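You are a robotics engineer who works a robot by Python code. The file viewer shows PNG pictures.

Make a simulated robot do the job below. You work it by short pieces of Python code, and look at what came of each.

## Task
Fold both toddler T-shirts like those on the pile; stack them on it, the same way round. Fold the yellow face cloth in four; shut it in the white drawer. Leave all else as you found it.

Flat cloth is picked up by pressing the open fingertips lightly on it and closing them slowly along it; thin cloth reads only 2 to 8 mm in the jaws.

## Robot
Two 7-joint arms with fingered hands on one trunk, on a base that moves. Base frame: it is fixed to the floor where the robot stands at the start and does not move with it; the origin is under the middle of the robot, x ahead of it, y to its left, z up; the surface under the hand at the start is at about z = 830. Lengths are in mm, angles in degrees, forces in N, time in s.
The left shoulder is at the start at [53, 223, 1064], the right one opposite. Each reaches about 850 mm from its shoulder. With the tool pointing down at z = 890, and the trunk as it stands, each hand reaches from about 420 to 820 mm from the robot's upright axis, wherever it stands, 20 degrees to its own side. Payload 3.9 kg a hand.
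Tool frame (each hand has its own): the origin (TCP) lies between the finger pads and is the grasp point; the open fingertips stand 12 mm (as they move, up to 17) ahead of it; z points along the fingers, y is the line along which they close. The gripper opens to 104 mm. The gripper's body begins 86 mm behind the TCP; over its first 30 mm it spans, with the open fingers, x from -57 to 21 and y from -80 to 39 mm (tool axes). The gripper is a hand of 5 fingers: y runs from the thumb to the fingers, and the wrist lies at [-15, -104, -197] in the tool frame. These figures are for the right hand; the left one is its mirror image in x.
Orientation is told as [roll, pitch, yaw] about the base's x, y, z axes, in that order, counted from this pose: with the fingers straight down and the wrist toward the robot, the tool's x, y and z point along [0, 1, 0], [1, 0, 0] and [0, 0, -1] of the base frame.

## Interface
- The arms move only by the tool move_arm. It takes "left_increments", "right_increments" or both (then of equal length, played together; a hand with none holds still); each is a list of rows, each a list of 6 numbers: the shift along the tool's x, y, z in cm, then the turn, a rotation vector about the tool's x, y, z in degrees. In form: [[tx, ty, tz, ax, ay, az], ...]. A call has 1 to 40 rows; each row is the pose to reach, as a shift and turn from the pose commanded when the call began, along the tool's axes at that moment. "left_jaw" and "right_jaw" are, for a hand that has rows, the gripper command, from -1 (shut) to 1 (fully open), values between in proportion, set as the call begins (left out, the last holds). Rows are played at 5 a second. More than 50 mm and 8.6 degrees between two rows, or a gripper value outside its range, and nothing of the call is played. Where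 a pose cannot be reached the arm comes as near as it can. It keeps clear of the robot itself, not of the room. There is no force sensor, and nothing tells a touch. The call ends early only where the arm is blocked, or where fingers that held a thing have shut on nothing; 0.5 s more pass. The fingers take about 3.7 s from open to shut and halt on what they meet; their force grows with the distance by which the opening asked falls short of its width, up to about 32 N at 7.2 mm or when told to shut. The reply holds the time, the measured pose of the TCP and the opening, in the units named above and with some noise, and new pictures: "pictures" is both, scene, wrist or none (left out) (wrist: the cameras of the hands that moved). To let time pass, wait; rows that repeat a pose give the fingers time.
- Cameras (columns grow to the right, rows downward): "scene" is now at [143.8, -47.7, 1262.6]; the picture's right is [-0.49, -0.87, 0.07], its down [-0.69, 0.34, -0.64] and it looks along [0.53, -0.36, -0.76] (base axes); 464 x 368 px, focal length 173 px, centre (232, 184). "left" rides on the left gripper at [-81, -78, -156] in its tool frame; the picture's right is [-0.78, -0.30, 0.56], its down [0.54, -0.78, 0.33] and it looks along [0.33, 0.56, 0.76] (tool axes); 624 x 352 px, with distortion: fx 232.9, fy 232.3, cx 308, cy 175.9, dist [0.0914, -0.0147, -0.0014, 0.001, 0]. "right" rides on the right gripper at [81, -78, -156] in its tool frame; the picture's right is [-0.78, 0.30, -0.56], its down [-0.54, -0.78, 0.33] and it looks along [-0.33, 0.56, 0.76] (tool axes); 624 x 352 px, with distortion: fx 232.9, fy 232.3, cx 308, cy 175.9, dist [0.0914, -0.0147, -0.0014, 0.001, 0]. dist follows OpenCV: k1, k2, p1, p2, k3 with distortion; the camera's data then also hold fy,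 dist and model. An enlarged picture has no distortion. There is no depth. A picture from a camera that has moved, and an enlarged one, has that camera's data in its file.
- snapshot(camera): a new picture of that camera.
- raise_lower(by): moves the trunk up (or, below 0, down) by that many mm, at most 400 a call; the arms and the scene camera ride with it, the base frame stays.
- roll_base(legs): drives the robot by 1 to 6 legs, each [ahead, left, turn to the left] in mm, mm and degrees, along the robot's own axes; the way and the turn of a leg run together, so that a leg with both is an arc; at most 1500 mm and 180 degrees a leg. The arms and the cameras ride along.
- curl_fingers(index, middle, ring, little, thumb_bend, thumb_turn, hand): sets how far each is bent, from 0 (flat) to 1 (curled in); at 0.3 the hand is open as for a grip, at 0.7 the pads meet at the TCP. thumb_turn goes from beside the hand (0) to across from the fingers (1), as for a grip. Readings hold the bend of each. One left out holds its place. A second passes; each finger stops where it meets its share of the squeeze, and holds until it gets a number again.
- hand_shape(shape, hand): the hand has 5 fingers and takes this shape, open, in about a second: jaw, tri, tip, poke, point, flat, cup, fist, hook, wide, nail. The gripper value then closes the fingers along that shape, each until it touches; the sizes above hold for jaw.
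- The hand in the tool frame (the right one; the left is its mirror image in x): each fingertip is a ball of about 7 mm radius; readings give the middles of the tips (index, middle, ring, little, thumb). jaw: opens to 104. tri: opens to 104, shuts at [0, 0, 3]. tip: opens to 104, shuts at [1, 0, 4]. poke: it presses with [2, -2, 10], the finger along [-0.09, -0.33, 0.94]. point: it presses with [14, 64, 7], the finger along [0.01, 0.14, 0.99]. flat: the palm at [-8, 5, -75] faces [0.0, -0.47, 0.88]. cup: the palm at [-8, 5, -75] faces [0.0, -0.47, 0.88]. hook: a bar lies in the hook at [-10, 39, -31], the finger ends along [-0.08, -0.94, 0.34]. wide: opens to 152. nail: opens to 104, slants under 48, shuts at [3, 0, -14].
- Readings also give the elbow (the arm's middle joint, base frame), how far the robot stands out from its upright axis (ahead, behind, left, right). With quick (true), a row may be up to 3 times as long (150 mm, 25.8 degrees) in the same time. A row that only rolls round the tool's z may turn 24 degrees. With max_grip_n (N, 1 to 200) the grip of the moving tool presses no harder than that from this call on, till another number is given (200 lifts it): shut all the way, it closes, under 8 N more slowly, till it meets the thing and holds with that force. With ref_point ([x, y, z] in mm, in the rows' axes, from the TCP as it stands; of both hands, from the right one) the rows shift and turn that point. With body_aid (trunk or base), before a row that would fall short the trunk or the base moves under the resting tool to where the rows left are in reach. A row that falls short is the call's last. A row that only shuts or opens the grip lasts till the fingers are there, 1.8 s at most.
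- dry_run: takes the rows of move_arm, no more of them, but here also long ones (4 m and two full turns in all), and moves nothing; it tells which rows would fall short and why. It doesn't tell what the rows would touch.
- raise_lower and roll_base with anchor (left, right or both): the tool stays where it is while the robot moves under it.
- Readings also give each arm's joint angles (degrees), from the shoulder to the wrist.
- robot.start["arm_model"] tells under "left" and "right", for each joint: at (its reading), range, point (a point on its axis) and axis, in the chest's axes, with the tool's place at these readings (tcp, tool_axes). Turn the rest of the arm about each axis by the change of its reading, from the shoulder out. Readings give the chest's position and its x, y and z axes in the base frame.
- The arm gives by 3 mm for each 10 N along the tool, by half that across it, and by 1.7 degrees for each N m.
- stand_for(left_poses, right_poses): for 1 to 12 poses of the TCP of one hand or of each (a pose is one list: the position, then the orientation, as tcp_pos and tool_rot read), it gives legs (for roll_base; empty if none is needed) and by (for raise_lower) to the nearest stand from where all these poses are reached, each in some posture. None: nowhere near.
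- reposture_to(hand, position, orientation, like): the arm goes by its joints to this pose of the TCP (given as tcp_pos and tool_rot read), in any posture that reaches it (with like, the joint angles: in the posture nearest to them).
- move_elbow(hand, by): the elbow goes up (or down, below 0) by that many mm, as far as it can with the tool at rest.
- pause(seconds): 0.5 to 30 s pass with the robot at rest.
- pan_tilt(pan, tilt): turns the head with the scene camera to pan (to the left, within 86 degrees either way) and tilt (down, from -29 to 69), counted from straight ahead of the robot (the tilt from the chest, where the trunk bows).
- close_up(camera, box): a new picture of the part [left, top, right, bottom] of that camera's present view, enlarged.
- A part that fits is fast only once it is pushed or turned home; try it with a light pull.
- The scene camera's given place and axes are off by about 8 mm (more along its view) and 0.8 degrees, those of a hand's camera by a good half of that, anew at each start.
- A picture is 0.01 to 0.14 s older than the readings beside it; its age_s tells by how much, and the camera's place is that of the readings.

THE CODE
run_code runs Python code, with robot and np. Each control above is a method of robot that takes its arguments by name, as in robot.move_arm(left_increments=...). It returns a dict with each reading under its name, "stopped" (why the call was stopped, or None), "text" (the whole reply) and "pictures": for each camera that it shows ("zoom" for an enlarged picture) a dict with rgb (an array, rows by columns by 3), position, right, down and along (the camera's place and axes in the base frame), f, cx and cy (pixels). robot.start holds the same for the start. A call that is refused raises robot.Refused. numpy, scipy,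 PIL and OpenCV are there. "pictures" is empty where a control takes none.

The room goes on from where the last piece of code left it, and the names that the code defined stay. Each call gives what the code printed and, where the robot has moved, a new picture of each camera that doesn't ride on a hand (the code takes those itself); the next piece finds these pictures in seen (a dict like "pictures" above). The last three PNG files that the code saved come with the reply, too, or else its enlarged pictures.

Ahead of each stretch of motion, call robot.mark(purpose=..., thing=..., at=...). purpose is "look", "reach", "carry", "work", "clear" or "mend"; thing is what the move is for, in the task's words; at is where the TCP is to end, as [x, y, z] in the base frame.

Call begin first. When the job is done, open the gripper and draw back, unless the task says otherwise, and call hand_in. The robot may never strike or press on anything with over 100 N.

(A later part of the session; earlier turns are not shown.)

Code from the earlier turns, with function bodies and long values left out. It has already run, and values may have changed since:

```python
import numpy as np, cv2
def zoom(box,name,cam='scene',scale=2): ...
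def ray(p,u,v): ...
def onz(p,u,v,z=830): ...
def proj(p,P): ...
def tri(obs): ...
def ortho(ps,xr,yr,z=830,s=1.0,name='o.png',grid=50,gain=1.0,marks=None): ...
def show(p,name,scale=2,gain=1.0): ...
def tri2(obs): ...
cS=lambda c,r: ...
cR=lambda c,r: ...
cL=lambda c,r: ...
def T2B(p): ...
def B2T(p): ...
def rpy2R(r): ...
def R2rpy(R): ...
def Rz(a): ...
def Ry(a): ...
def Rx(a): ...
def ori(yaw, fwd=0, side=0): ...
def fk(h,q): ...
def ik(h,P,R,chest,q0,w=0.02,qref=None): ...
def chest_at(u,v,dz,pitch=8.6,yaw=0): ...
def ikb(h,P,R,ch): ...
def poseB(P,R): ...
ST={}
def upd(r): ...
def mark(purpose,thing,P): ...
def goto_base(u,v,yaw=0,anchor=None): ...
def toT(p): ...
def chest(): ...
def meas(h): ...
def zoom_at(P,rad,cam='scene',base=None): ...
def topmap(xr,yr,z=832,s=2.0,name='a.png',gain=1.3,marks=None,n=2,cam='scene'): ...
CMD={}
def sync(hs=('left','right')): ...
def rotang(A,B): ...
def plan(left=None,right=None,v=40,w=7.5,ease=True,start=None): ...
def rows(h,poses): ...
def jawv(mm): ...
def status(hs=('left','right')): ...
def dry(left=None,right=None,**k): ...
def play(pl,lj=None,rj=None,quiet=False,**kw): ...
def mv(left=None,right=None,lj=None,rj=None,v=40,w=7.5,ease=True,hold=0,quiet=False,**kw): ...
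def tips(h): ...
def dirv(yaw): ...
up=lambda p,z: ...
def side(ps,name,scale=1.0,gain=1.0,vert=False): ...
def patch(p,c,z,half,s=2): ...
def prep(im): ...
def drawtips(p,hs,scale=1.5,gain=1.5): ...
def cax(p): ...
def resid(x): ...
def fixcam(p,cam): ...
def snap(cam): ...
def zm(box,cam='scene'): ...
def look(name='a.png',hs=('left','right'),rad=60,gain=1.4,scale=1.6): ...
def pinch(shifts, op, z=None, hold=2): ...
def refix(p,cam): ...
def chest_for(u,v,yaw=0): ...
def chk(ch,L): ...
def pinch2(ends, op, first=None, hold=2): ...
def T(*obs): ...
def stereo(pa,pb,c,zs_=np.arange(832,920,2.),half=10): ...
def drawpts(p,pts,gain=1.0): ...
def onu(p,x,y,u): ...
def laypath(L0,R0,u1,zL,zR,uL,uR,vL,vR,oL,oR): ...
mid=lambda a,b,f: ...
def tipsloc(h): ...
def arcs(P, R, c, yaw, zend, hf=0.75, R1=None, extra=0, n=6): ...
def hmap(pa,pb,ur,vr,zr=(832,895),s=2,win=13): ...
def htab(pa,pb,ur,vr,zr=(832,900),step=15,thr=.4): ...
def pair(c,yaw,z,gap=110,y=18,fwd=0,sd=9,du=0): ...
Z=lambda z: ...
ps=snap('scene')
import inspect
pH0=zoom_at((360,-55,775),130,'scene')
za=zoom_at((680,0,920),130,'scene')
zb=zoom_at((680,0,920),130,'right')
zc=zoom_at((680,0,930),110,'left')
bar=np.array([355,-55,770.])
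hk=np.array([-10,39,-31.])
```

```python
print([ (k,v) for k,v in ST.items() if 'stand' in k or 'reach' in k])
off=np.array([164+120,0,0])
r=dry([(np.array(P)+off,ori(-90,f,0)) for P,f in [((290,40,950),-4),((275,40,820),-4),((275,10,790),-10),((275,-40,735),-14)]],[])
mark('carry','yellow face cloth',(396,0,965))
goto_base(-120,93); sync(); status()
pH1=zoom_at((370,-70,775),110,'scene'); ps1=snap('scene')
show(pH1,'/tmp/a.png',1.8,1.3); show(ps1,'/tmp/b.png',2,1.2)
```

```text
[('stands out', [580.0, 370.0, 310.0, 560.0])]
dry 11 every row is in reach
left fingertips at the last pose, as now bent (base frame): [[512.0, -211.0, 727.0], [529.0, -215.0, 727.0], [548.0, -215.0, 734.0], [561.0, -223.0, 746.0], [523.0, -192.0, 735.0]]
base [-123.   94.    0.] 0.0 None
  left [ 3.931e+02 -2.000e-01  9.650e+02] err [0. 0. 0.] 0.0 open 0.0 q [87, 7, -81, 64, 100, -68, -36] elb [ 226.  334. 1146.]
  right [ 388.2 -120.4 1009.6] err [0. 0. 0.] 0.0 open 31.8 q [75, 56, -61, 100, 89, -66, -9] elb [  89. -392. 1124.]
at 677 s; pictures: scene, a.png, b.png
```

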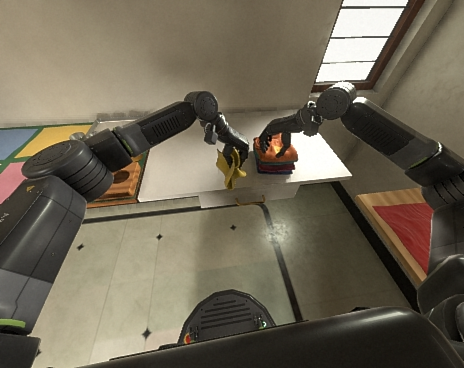

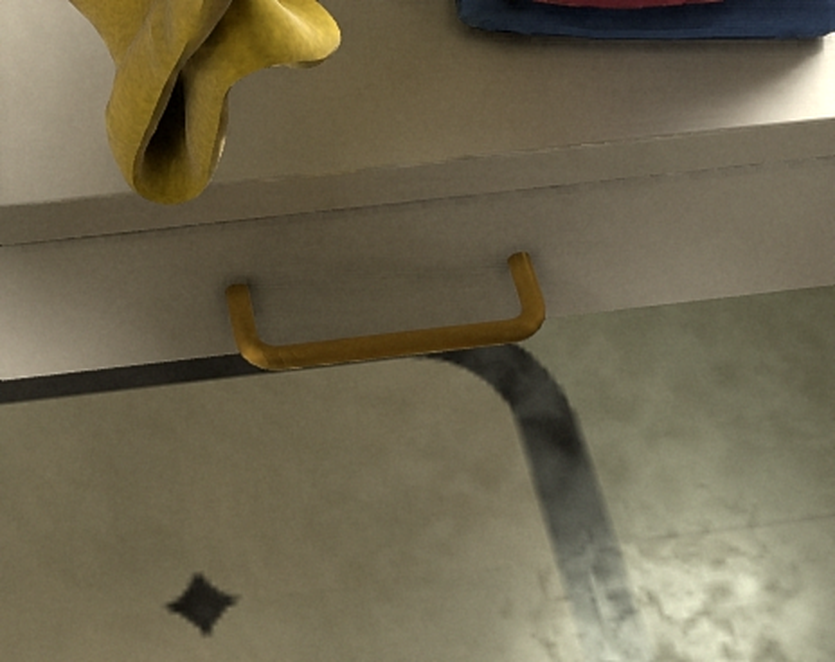

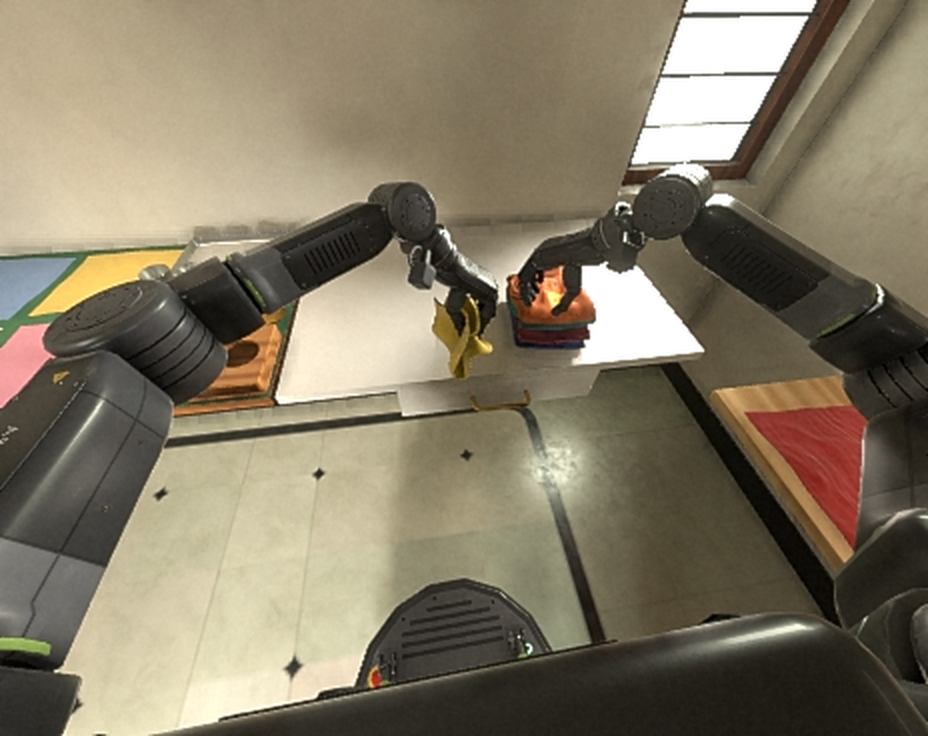

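```python
A=T((pH0,280,219,1.8),(pH1,237,289,1.8)); B=T((pH0,491,188,1.8),(pH1,518,258,1.8))
C=T((pH0,318,286,1.8),(pH1,280,360,1.8)); D=T((pH0,488,259,1.8),(pH1,512,331,1.8))
print('front bottom right',onu(ps1,588/2,395/2,394).round(),'bl',onu(ps1,402/2,416/2,394).round())
for x,y in [(0,205),(0,243),(0,379),(835,118),(835,156),(835,286)]: print((x,y),onu(pH1,x/1.8,y/1.8,394).round())
print(pH1['position'],pH1['f'])
zr=zoom_at((370,-70,770),110,'right'); zl=zoom_at((370,-70,770),110,'left')
side([zr,zl],'/tmp/a.png',1.6,1.5,True)
for n,p in (('r',zr),('l',zl)): print(n,[(np.array(proj(p,X))*1.6).round() for X in (A,B,C,D)])
```

```text
[397.4 -12.7 757.5] [0.2, 0.2]
[ 396.2 -131.8  757.4] [0.2, 0.2]
[363.3 -25.4 753.5] [0.9, 0.9]
[ 362.7 -119.9  754.4] [0.6, 0.6]
front bottom right [ 394. -292.  709.] bl [394. 148. 717.]
(0, 205) [394.  80. 835.]
(0, 243) [394.  82. 811.]
(0, 379) [394.  88. 716.]
(835, 118) [ 394. -249.  830.]
(835, 156) [ 394. -257.  805.]
(835, 286) [ 394. -285.  708.]
[ -33.35402175   78.05761617 1381.7954722 ] 1024.6
r [array([538., 129.]), array([579., 334.]), array([478., 161.]), array([509., 332.])]
l [array([455., 392.]), array([362., 208.]), array([503., 339.]), array([420., 194.])]
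at 677 s; pictures: a.png
```

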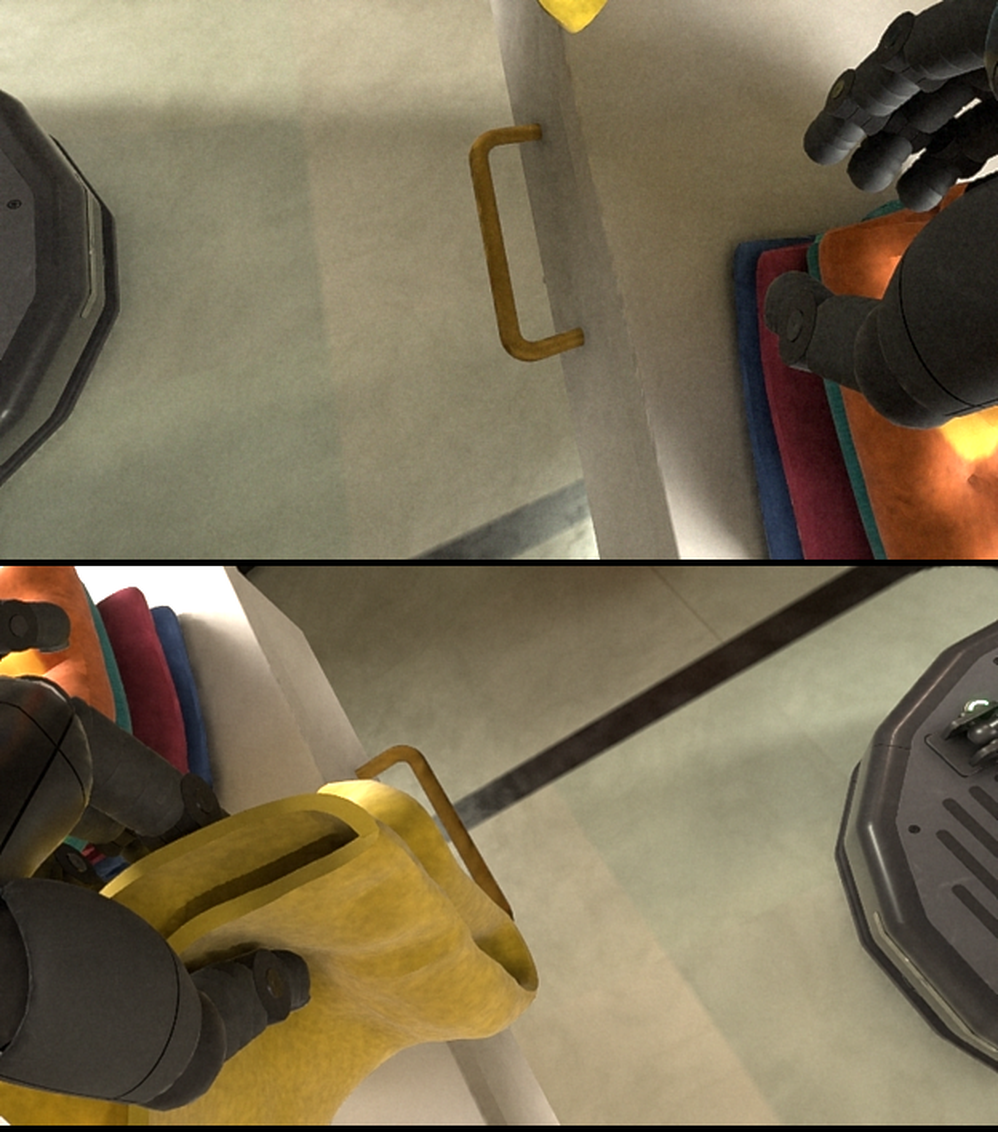

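```python
RH=ori(0,70,0)
W=[((320,-150,965),ori(35,25,0)),((295,-105,865),ori(12,54,0)),((330,-54,780),RH)]
r=dry([],W)
assert 'every row' in r['text']
mark('reach','white drawer handle',(377,-54,712))
mv(left=[],right=W,v=42,w=8)
r=upd(robot.hand_shape(shape='hook',hand='right')); status(['right']); print(tips('right').round())
P,R=meas('right'); print(((tips('right')-P)@R).round())
za=zoom_at((340,-70,790),110,'scene'); zr=snap('right'); zl=zoom_at((340,-70,790),130,'left')
show(za,'/tmp/a.png',1.6,1.5); side([zr,zl],'/tmp/b.png',1.6,1.5,True)
```

```text
dry 13 every row is in reach
right fingertips at the last pose, as now bent (base frame): [[311.0, -148.0, 800.0], [306.0, -164.0, 800.0], [298.0, -179.0, 803.0], [283.0, -190.0, 809.0], [293.0, -149.0, 758.0]]
t 680.6 rows 12
  right [329.3 -52.8 780.4] err [-0.7  1.2  0.4] 0.3 open 31.8 q [-2, 22, -41, 89, -116, -53, 131] elb [-111. -241.  866.]
  right [329.3 -53.4 780.3] err [-0.7  0.6  0.3] 0.1 open 39.9 q [-2, 22, -41, 89, -116, -53, 131] elb [-111. -243.  866.]
[[ 324.  -46.  817.]
 [ 333.  -64.  820.]
 [ 328.  -82.  817.]
 [ 311. -101.  815.]
 [ 307.   -5.  840.]]
[[  8.  33. -17.]
 [-10.  39. -10.]
 [-28.  35. -14.]
 [-48.  26. -29.]
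 [ 49.  49. -42.]]
at 682 s; pictures: scene, a.png, b.png
```

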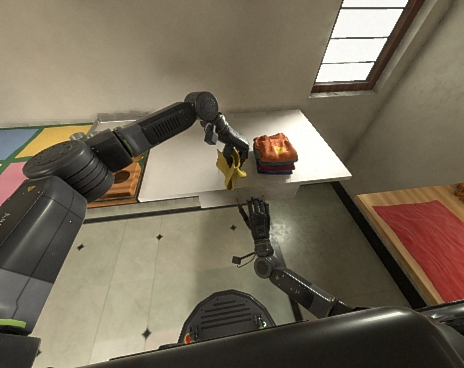

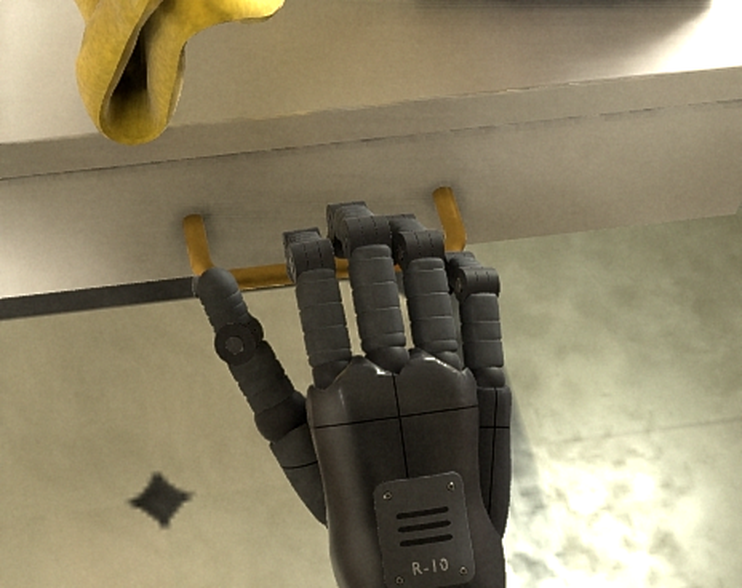

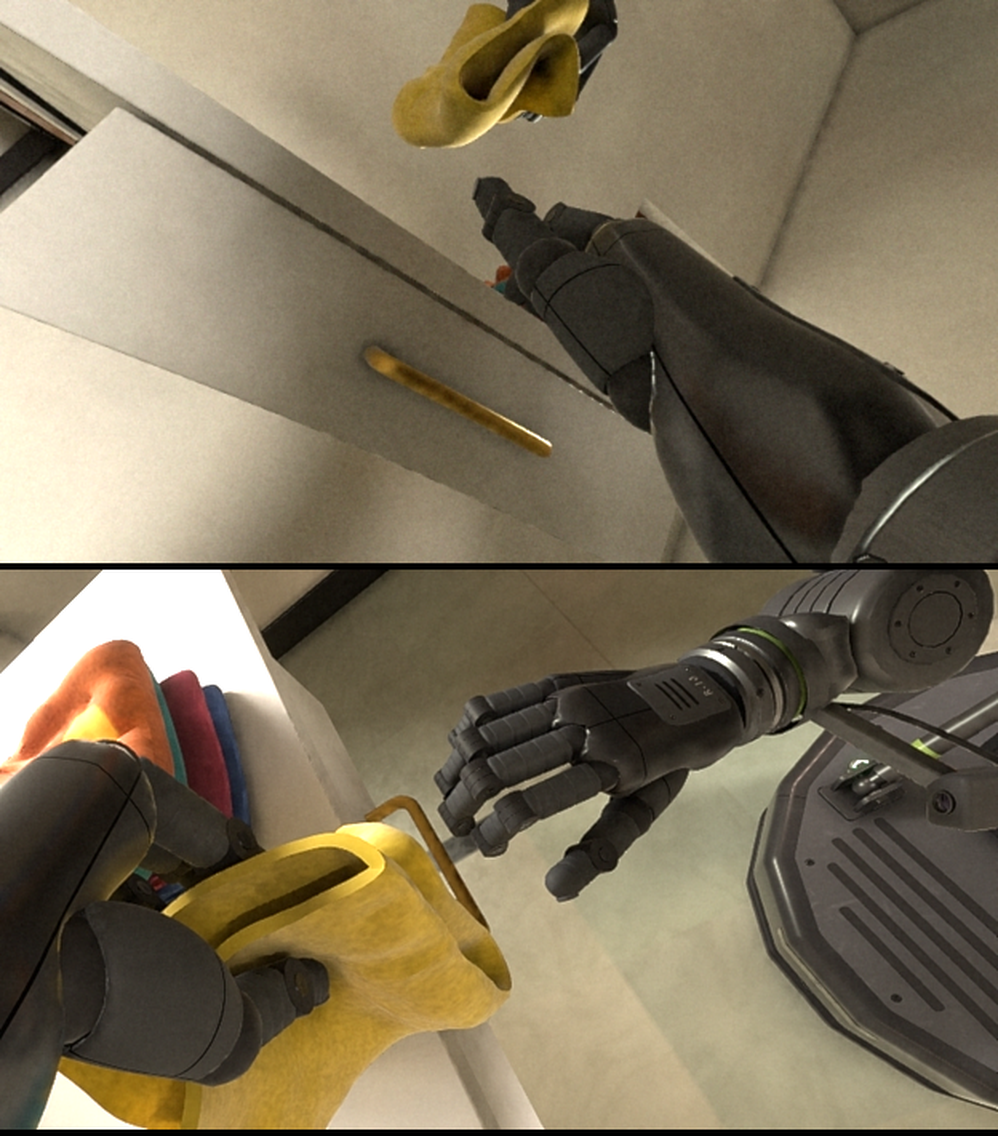

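```python
zb_=[onu(zr,x/1.6,y/1.6,362.5) for x,y in [(400,375),(460,406),(530,441)]];print(np.round(zb_,1))
print('front top',[onu(zr,x/1.6,y/1.6,396).round() for x,y in [(121,108),(400,272),(0,311),(330,437)]])
zbar=float(np.mean([p[2] for p in zb_])); assert 751<zbar<762
RH=ori(12,70,0)
W=[((368,-52,zbar-4),ori(10,70,0)),((381.5,-52,zbar-24),RH),((382,-52,zbar-51),RH)]
r=dry([],W+[((150,-52,zbar-51),RH)])
assert 'every row' in r['text']
mark('reach','white drawer handle',W[-1][0])
mv(left=[],right=W,v=16,w=5)
print(tips('right').round())
za=zoom_at((360,-70,770),90,'scene'); zr=zoom_at((370,-60,760),90,'right'); zl=zoom_at((360,-70,770),110,'left')
show(za,'/tmp/a.png',1.6,1.5); side([zr,zl],'/tmp/b.png',1.6,1.5,True)
```

```text
[[ 362.5  -24.8  754. ]
 [ 362.5  -63.9  754.1]
 [ 362.5 -115.8  755.4]]
front top [array([396., 143., 802.]), array([396.,  -0., 806.]), array([396., 123., 706.]), array([396., -18., 707.])]
dry 13 every row is in reach
right fingertips at the last pose, as now bent (base frame): [[123.0, -86.0, 740.0], [130.0, -105.0, 744.0], [123.0, -122.0, 740.0], [104.0, -139.0, 737.0], [110.0, -44.0, 764.0]]
t 684.2 rows 8
  right [384.1 -51.3 709.3] err [2.1 0.7 5.8] 0.6 open 39.9 q [15, 22, -54, 60, -125, -58, 158] elb [ -24. -238.  875.]
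[[ 377.  -45.  746.]
 [ 390.  -60.  748.]
 [ 386.  -80.  744.]
 [ 375. -101.  743.]
 [ 351.   -8.  769.]]
at 684 s; pictures: scene, a.png, b.png
```

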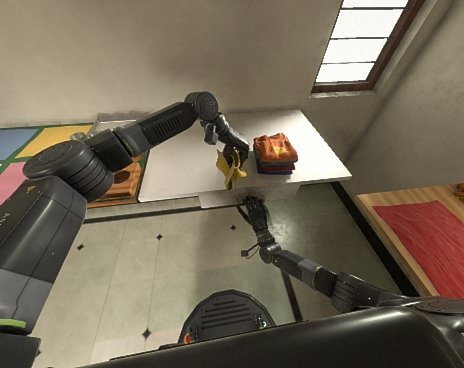

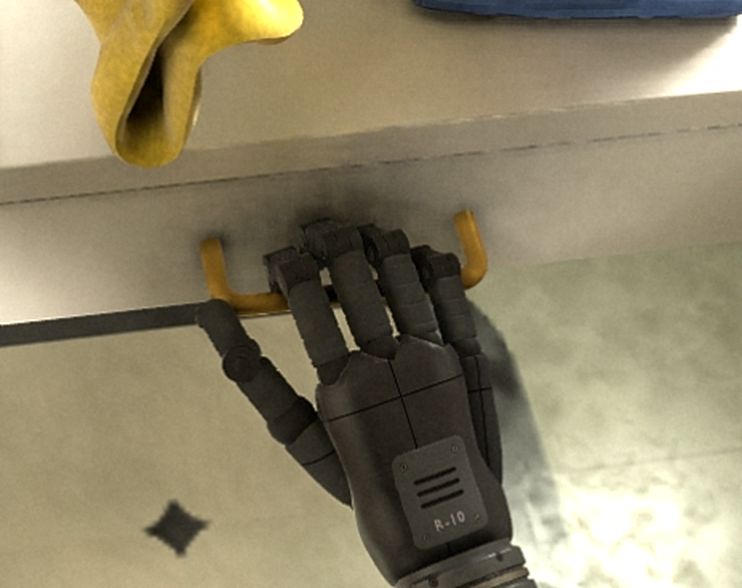

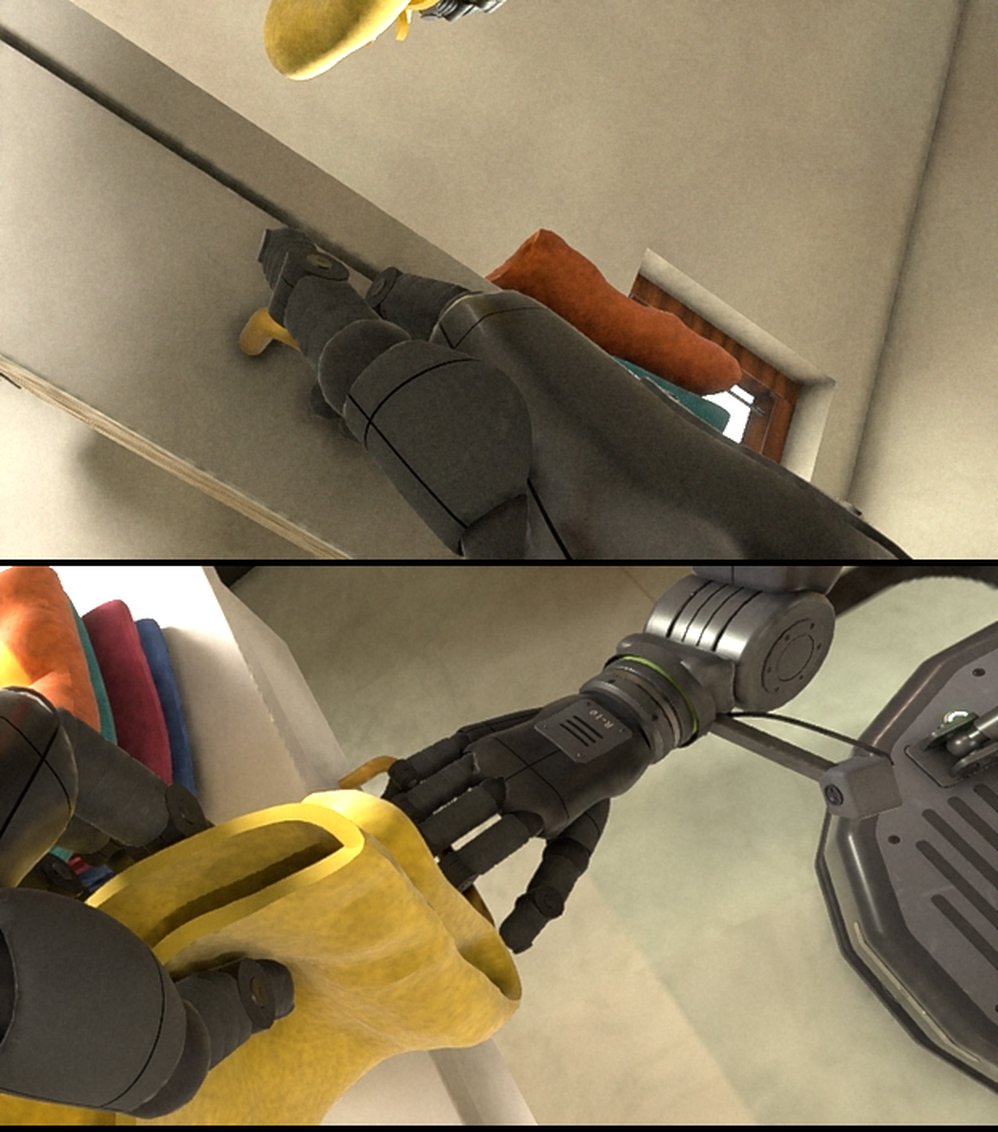

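```python
mark('work','white drawer',(212,-52,706))
mv(left=[],right=[((360,-52,705),RH),((212,-52,706),RH)],v=20)
print(tips('right').round())
ps=snap('scene'); za=zoom_at((320,-70,760),260,'scene'); zl=snap('left')
show(za,'/tmp/a.png',1.8,1.3); show(zl,'/tmp/b.png',1.6,1.4)
```

```text
t 686.5 rows 10
  right [212.6 -50.8 709.7] err [0.6 1.2 3.7] 1.0 open 39.9 q [-8, 31, -54, 82, -127, -67, 147] elb [-141. -286.  887.]
[[206. -44. 746.]
 [219. -59. 748.]
 [214. -79. 745.]
 [202. -99. 741.]
 [180.  -7. 769.]]
at 687 s; pictures: scene, a.png, b.png
```

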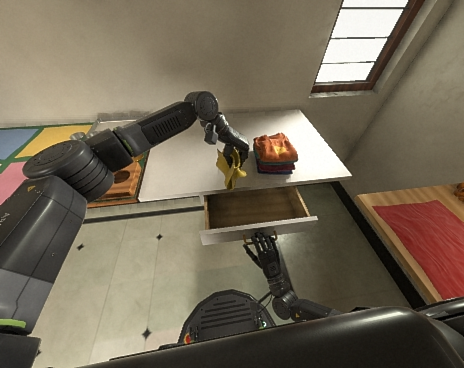

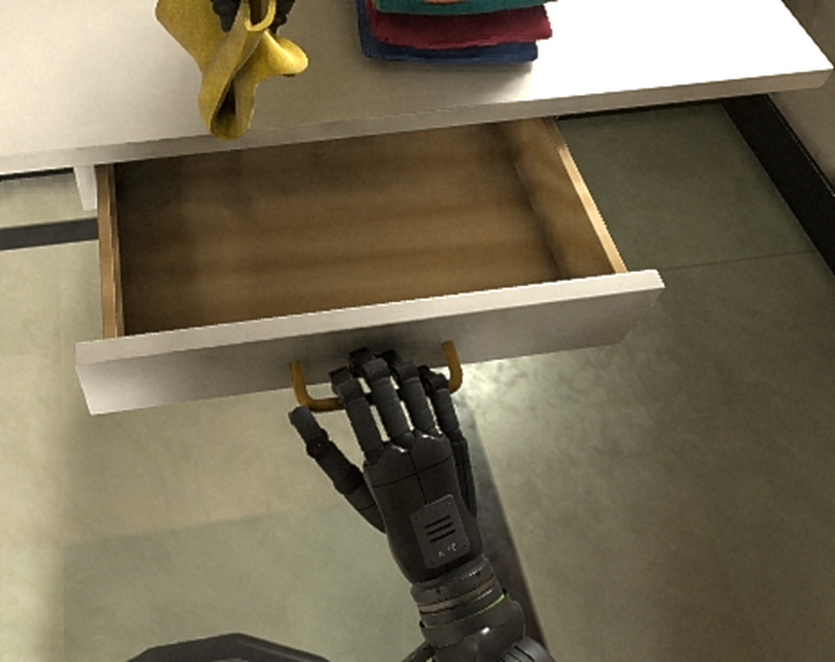

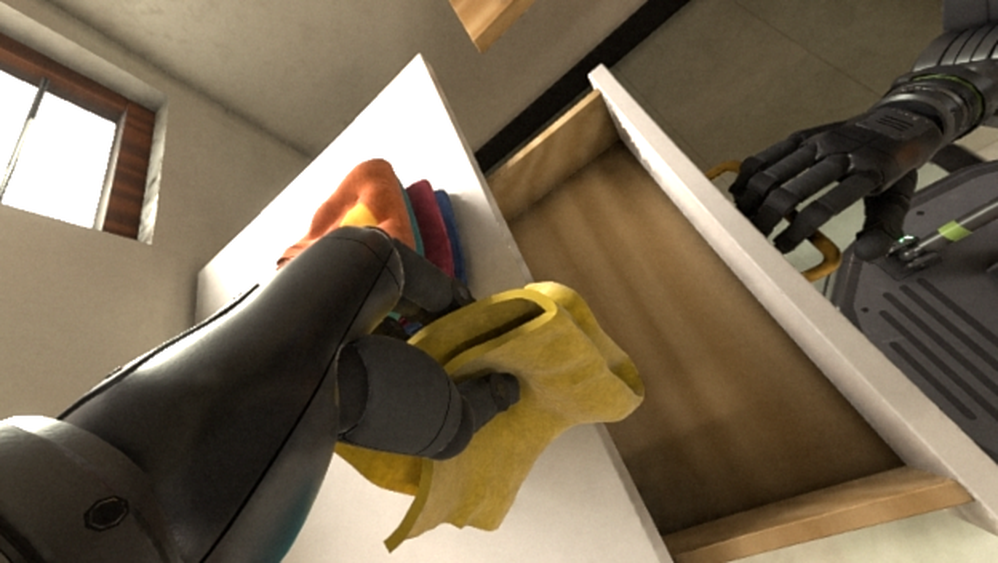

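```python
print('front top',[onz(za,x/1.8,y/1.8,805).round() for x,y in [(76,343),(78,364),(657,270),(664,287)]])
print('walls top',[onz(za,x/1.8,y/1.8,795).round() for x,y in [(113,165),(124,335),(547,122),(615,272)]])
print('floor rw',[onz(za,557/1.8,278/1.8,z).round() for z in (710,720,730)])
print('floor front',[[onz(zl,x/1.6,y/1.6,z).round() for z in (710,720,730)] for x,y in [(620,143),(760,305),(905,466)]])
print('front top in',[onz(zl,x/1.6,y/1.6,805).round() for x,y in [(588,75),(750,270),(970,500)]])
mark('work','white drawer',(167,-52,709))
mv(left=[((330,8,955),ori(-90,-4,0))],right=[((188,-51,709),RH)],v=22)
e=meas('right')[0]-CMD['right'][0]
if e[0]<4:
    mv(left=[((288,20,915),ori(-90,-4,0))],right=[((167,-51,709.5),RH)],v=22)
za=zoom_at((290,-20,790),190,'scene'); zl=snap('left'); zr=snap('right')
show(za,'/tmp/a.png',1.8,1.3); side([zl,zr],'/tmp/b.png',1.6,1.4,True)
```

```text
front top [array([242., 147., 805.]), array([226., 146., 805.]), array([ 237., -291.,  805.]), array([ 223., -290.,  805.])]
walls top [array([403., 113., 795.]), array([248., 114., 795.]), array([ 395., -269.,  795.]), array([ 245., -264.,  795.])]
floor rw [array([ 288., -261.,  710.]), array([ 283., -256.,  720.]), array([ 278., -251.,  730.])]
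floor front [[array([ 246., -262.,  710.]), array([ 248., -254.,  720.]), array([ 249., -246.,  730.])], [array([245., -16., 710.]), array([247., -14., 720.]), array([248., -12., 730.])], [array([246., 120., 710.]), array([248., 119., 720.]), array([249., 117., 730.])]]
front top in [array([ 243., -287.,  805.]), array([249., -22., 805.]), array([249., 126., 805.])]
t 688.5 rows 4
  left [330.    8.1 955.1] err [0.  0.1 0.1] 0.2 open 0.0 q [85, 14, -83, 84, 95, -64, -23] elb [ 220.  374. 1138.]
  right [188.4 -49.9 711.1] err [0.4 1.1 2.1] 0.7 open 39.9 q [-11, 31, -54, 83, -129, -68, 146] elb [-157. -287.  891.]
t 689.9 rows 4
  left [287.8  20.1 915. ] err [-0.2  0.1  0. ] 0.2 open 0.0 q [82, 19, -87, 95, 90, -58, -16] elb [ 211.  400. 1120.]
  right [167.8 -50.2 711.3] err [0.8 0.8 1.8] 0.6 open 39.9 q [-13, 32, -54, 84, -129, -70, 146] elb [-167. -291.  895.]
at 690 s; pictures: scene, a.png, b.png
```

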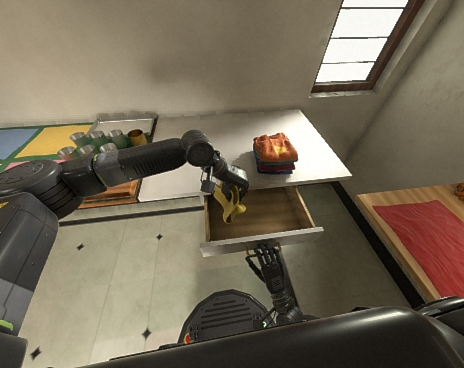

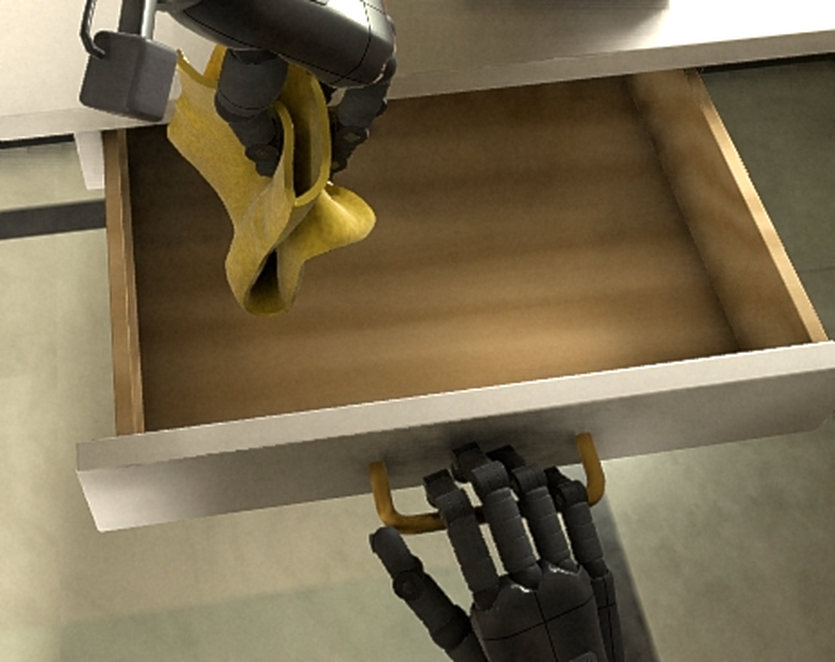

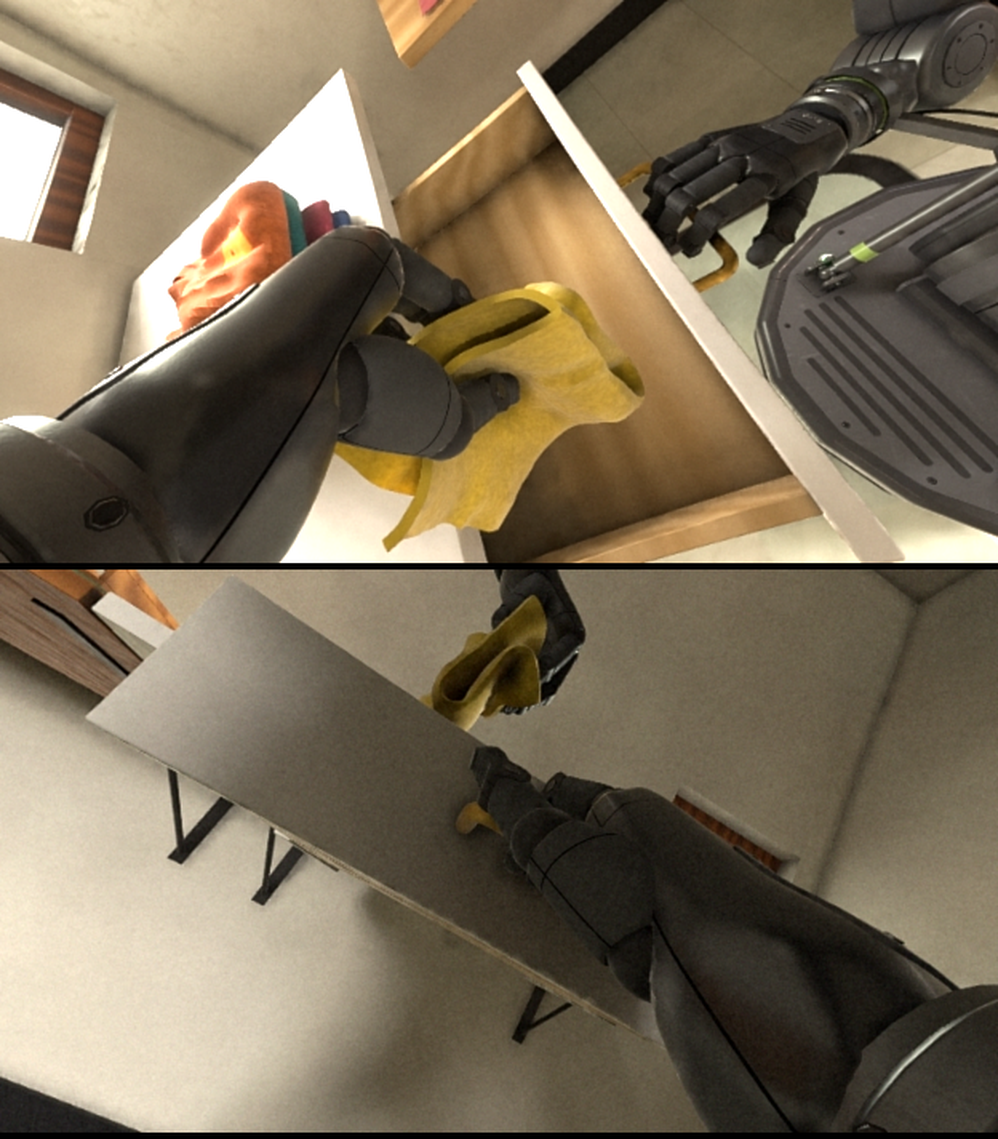

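```python
for z in (705,710,715,720,725,730):
    print(z,[onz(za,x/1.8,y/1.8,z).round(1)[:2] for x,y in [(660,160),(738,347)]],[onz(zl,x/1.6,y/1.6,z).round(1)[:2] for x,y in [(420,247),(555,143)]])
for z in (785,790,795,800):
    print('top',z,[onz(za,x/1.8,y/1.8,z).round(1)[:2] for x,y in [(683,72),(815,340)]],[onz(zl,x/1.6,y/1.6,z).round(1)[:2] for x,y in [(396,206),(528,92)]])
T((za,265,310,1.8),(zl,638,392,1.6))
T((za,172,135,1.8),(zl,497,530,1.6))
T((za,182,50,1.8),(zl,388,548,1.6))
zz=zoom_at((290,10,880),110,'right'); show(zz,'/tmp/a.png',1.6,1.8)
```

```text
705 [array([ 387.1, -270. ]), array([ 238.4, -266.8])] [array([ 441.4, -272.3]), array([ 205.1, -268.6])]
710 [array([ 384. , -267.4]), array([ 236.3, -264.3])] [array([ 438.1, -267.6]), array([ 205.1, -263.9])]
715 [array([ 380.9, -264.8]), array([ 234.3, -261.7])] [array([ 434.9, -262.8]), array([ 205. , -259.2])]
720 [array([ 377.8, -262.2]), array([ 232.3, -259.1])] [array([ 431.7, -258.1]), array([ 205. , -254.5])]
725 [array([ 374.6, -259.6]), array([ 230.2, -256.6])] [array([ 428.5, -253.3]), array([ 204.9, -249.8])]
730 [array([ 371.5, -257. ]), array([ 228.2, -254. ])] [array([ 425.2, -248.5]), array([ 204.9, -245.1])]
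top 785 [array([ 405.5, -271.3]), array([ 203.6, -271.8])] [array([ 405.3, -277.1]), array([ 199.2, -275.2])]
top 790 [array([ 401.8, -268.3]), array([ 201.6, -268.9])] [array([ 401.8, -270.9]), array([ 199.2, -269.1])]
top 795 [array([ 398.1, -265.4]), array([ 199.5, -265.9])] [array([ 398.3, -264.8]), array([ 199.3, -263. ])]
top 800 [array([ 394.4, -262.4]), array([ 197.5, -263. ])] [array([ 394.8, -258.7]), array([ 199.3, -256.9])]
[244.9  46.1 830.9] [2.8, 2.8]
[342.5  84.  867.9] [1.1, 1.1]
[324.   74.3 962.1] [1.2, 1.2]
at 690 s; pictures: a.png
```

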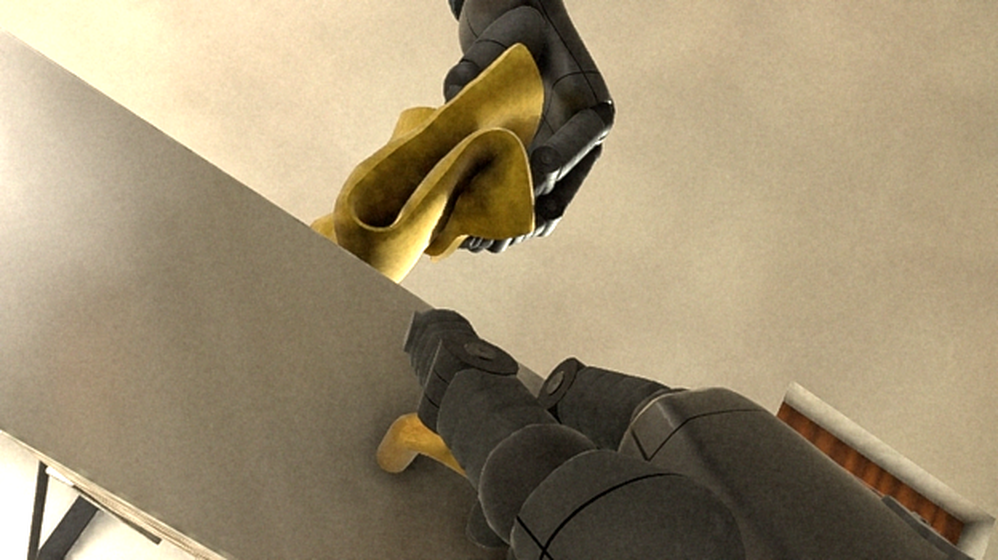

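```python
W=[((292,6,850),ori(-90,-6,0)),((292,0,800),ori(-90,-10,0)),((292,-30,772),ori(-90,-14,0)),((292,-52,750),ori(-90,-16,0)),((292,-55,734),ori(-90,-16,0))]
r=dry(W,[]); assert 'every row' in r['text']
mark('carry','yellow face cloth',W[-1][0])
mv(left=W,right=[],v=20)
print(tips('left').round())
za=zoom_at((290,-30,740),130,'scene'); zl=snap('left')
show(za,'/tmp/a.png',1.8,1.7); show(zl,'/tmp/b.png',1.6,1.6)
```

```text
dry 7 every row is in reach
left fingertips at the last pose, as now bent (base frame): [[253.0, -146.0, 726.0], [269.0, -149.0, 726.0], [288.0, -149.0, 733.0], [301.0, -158.0, 745.0], [264.0, -127.0, 735.0]]
t 693.1 rows 12
  left [291.7 -56.1 736.4] err [-0.3 -1.1  2.4] 0.3 open 0.0 q [65, -6, -92, 60, 74, -58, -24] elb [ 187.  260. 1027.]
[[285. -63. 728.]
 [302. -61. 728.]
 [320. -57. 735.]
 [335. -61. 747.]
 [290. -42. 737.]]
at 693 s; pictures: scene, a.png, b.png
```

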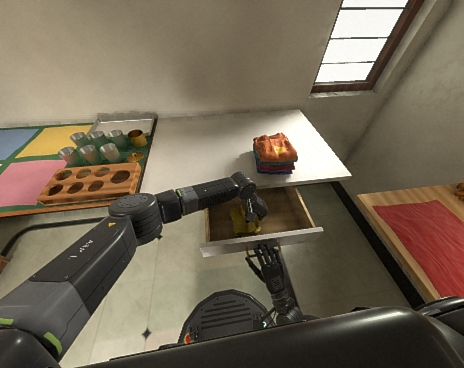

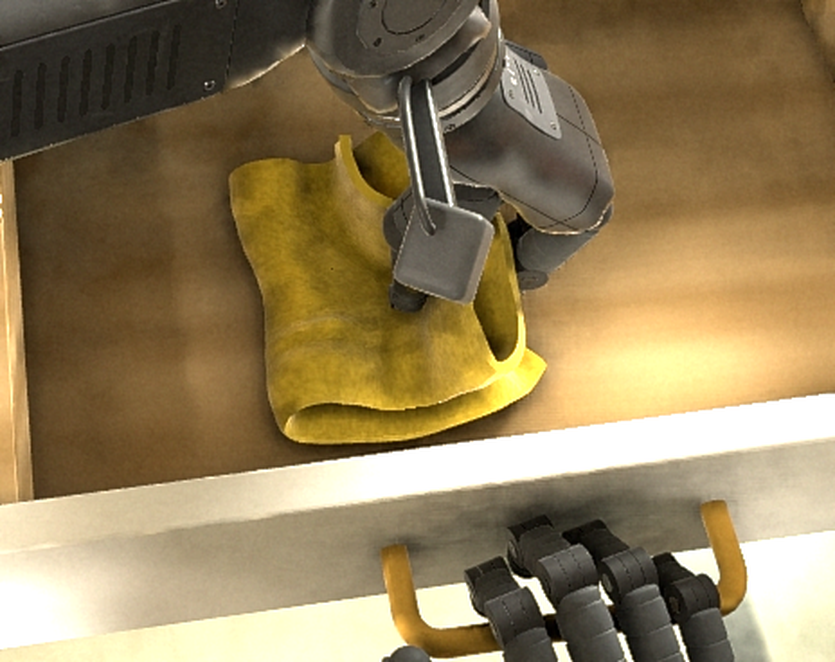

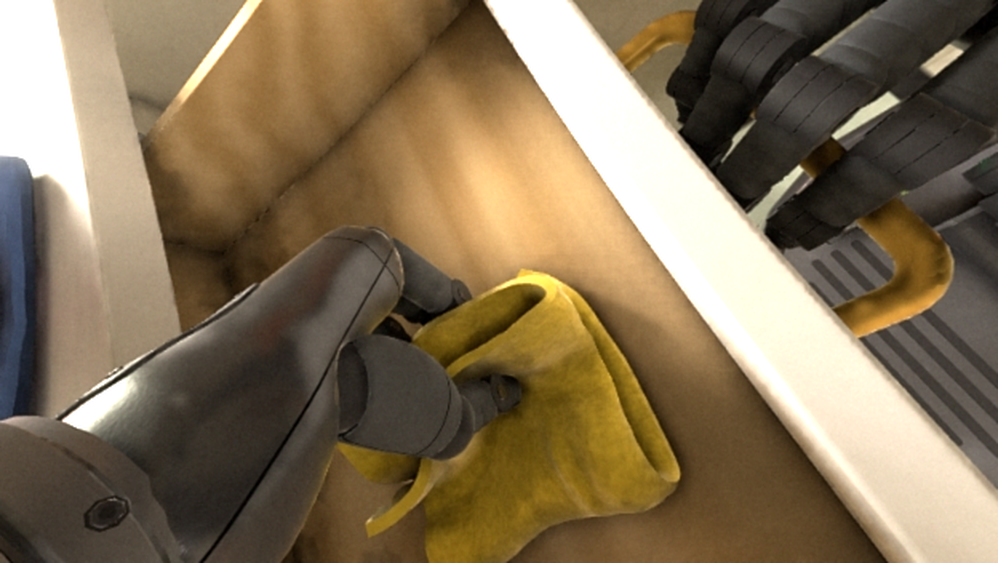

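```python
mark('clear','yellow face cloth',(280,-20,900))
n=14;P0,R0_=CMD['left'];pl=[]
for i in range(n):
    f=(i+1)/n
    pl.append((np.array([292,-55-38*f,735.5+2.5*f]),ori(-90,-16+13*f,0)))
st=pl[-1]
pl2=plan([((292,-96,775),ori(-90,-3,0)),((285,-80,850),ori(-88,0,0)),((270,-10,915),ori(-80,3,0))],[],v=28,start={'left':st})['left']
play({'left':pl+pl2},lj=80)
za=zoom_at((290,-40,730),130,'scene'); zl=zoom_at((290,-40,730),130,'left')
show(za,'/tmp/a.png',1.8,1.7); show(zl,'/tmp/b.png',1.6,1.6)
```

```text
t 698.2 rows 23
  left [269.6  -9.8 915.7] err [-0.4  0.2  0.7] 0.1 open 80.1 q [72, 18, -79, 102, 72, -58, 1] elb [ 199.  399. 1069.]
at 698 s; pictures: scene, a.png, b.png
```

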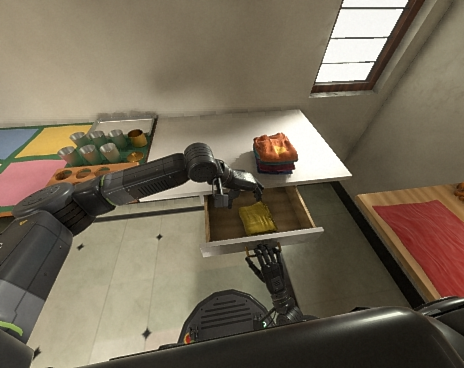

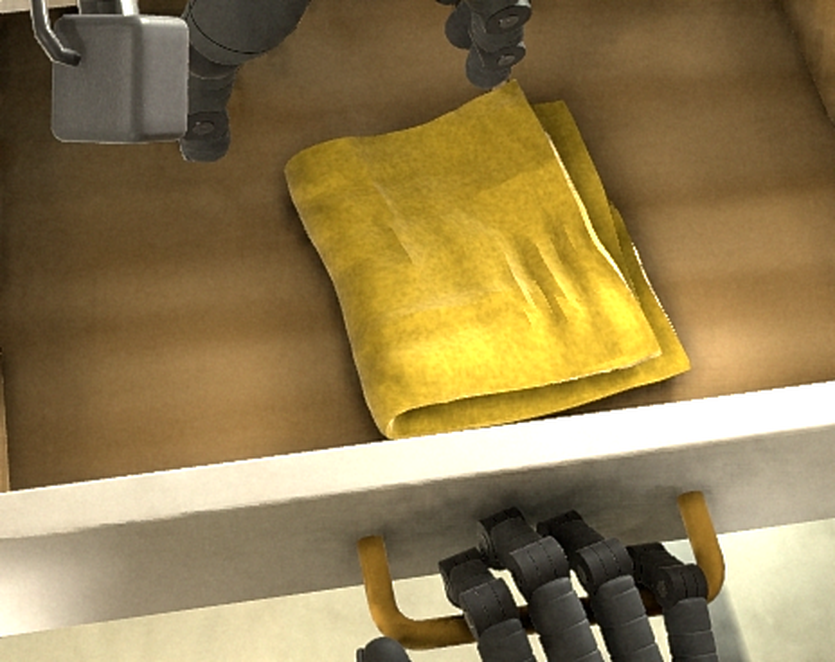

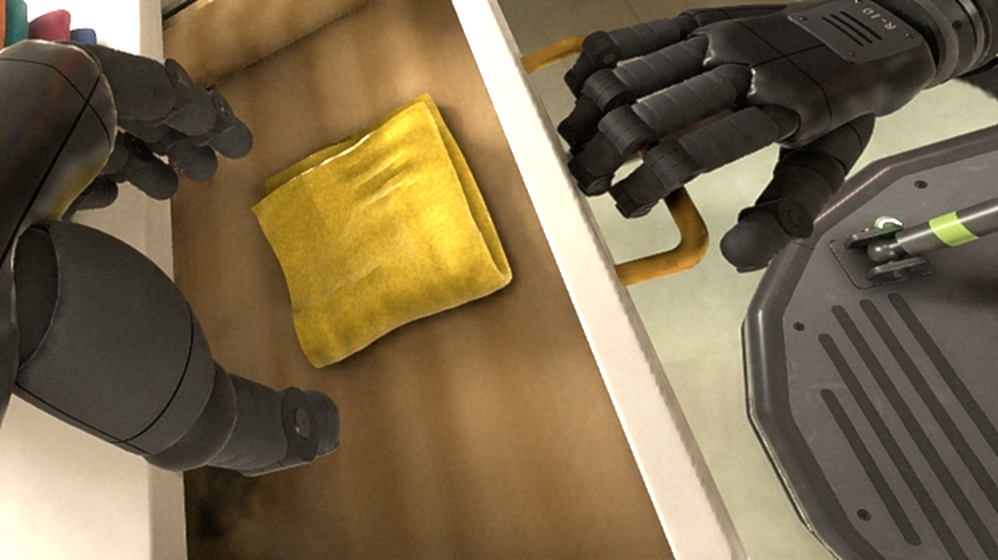

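```python
print([onz(za,x/1.8,y/1.8,735).round() for x,y in [(286,165),(515,80),(565,102),(690,369),(660,356),(388,437)]])
mark('work','white drawer',(386,-51,711))
mv(left=[((250,190,955),ori(-50,3,0)),((250,200,957),ori(-49,3,0))],right=[((365,-51,711),RH),((386.5,-51,711),RH)],v=18,hold=1)
print(tips('right').round())
pH2=zoom_at((370,-70,775),110,'scene'); zl=zoom_at((390,20,790),150,'left'); zr=snap('right')
show(pH2,'/tmp/a.png',1.8,1.3); side([zl,zr],'/tmp/b.png',1.6,1.5,True)
print('pred posts',[(np.array(proj(pH2,X))*1.8).round() for X in (A,B,C,D)])
```

```text
[array([351., -11., 735.]), array([ 380., -120.,  735.]), array([ 365., -140.,  735.]), array([ 235., -154.,  735.]), array([ 242., -144.,  735.]), array([224., -29., 735.])]
t 701.8 rows 15
  left [249.7 200.9 957. ] err [-0.3  0.9  0. ] 0.3 open 80.1 q [70, 57, -70, 133, 64, -62, 28] elb [  83.  579. 1106.]
  right [385.7 -49.9 713.3] err [-0.8  1.1  2.3] 0.2 open 39.9 q [14, 22, -53, 61, -125, -57, 158] elb [ -25. -239.  874.]
[[ 379.  -43.  750.]
 [ 390.  -60.  753.]
 [ 387.  -78.  748.]
 [ 375. -104.  743.]
 [ 353.   -7.  773.]]
pred posts [array([237., 292.]), array([521., 261.]), array([282., 363.]), array([513., 335.])]
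at 702 s; pictures: scene, a.png, b.png
```

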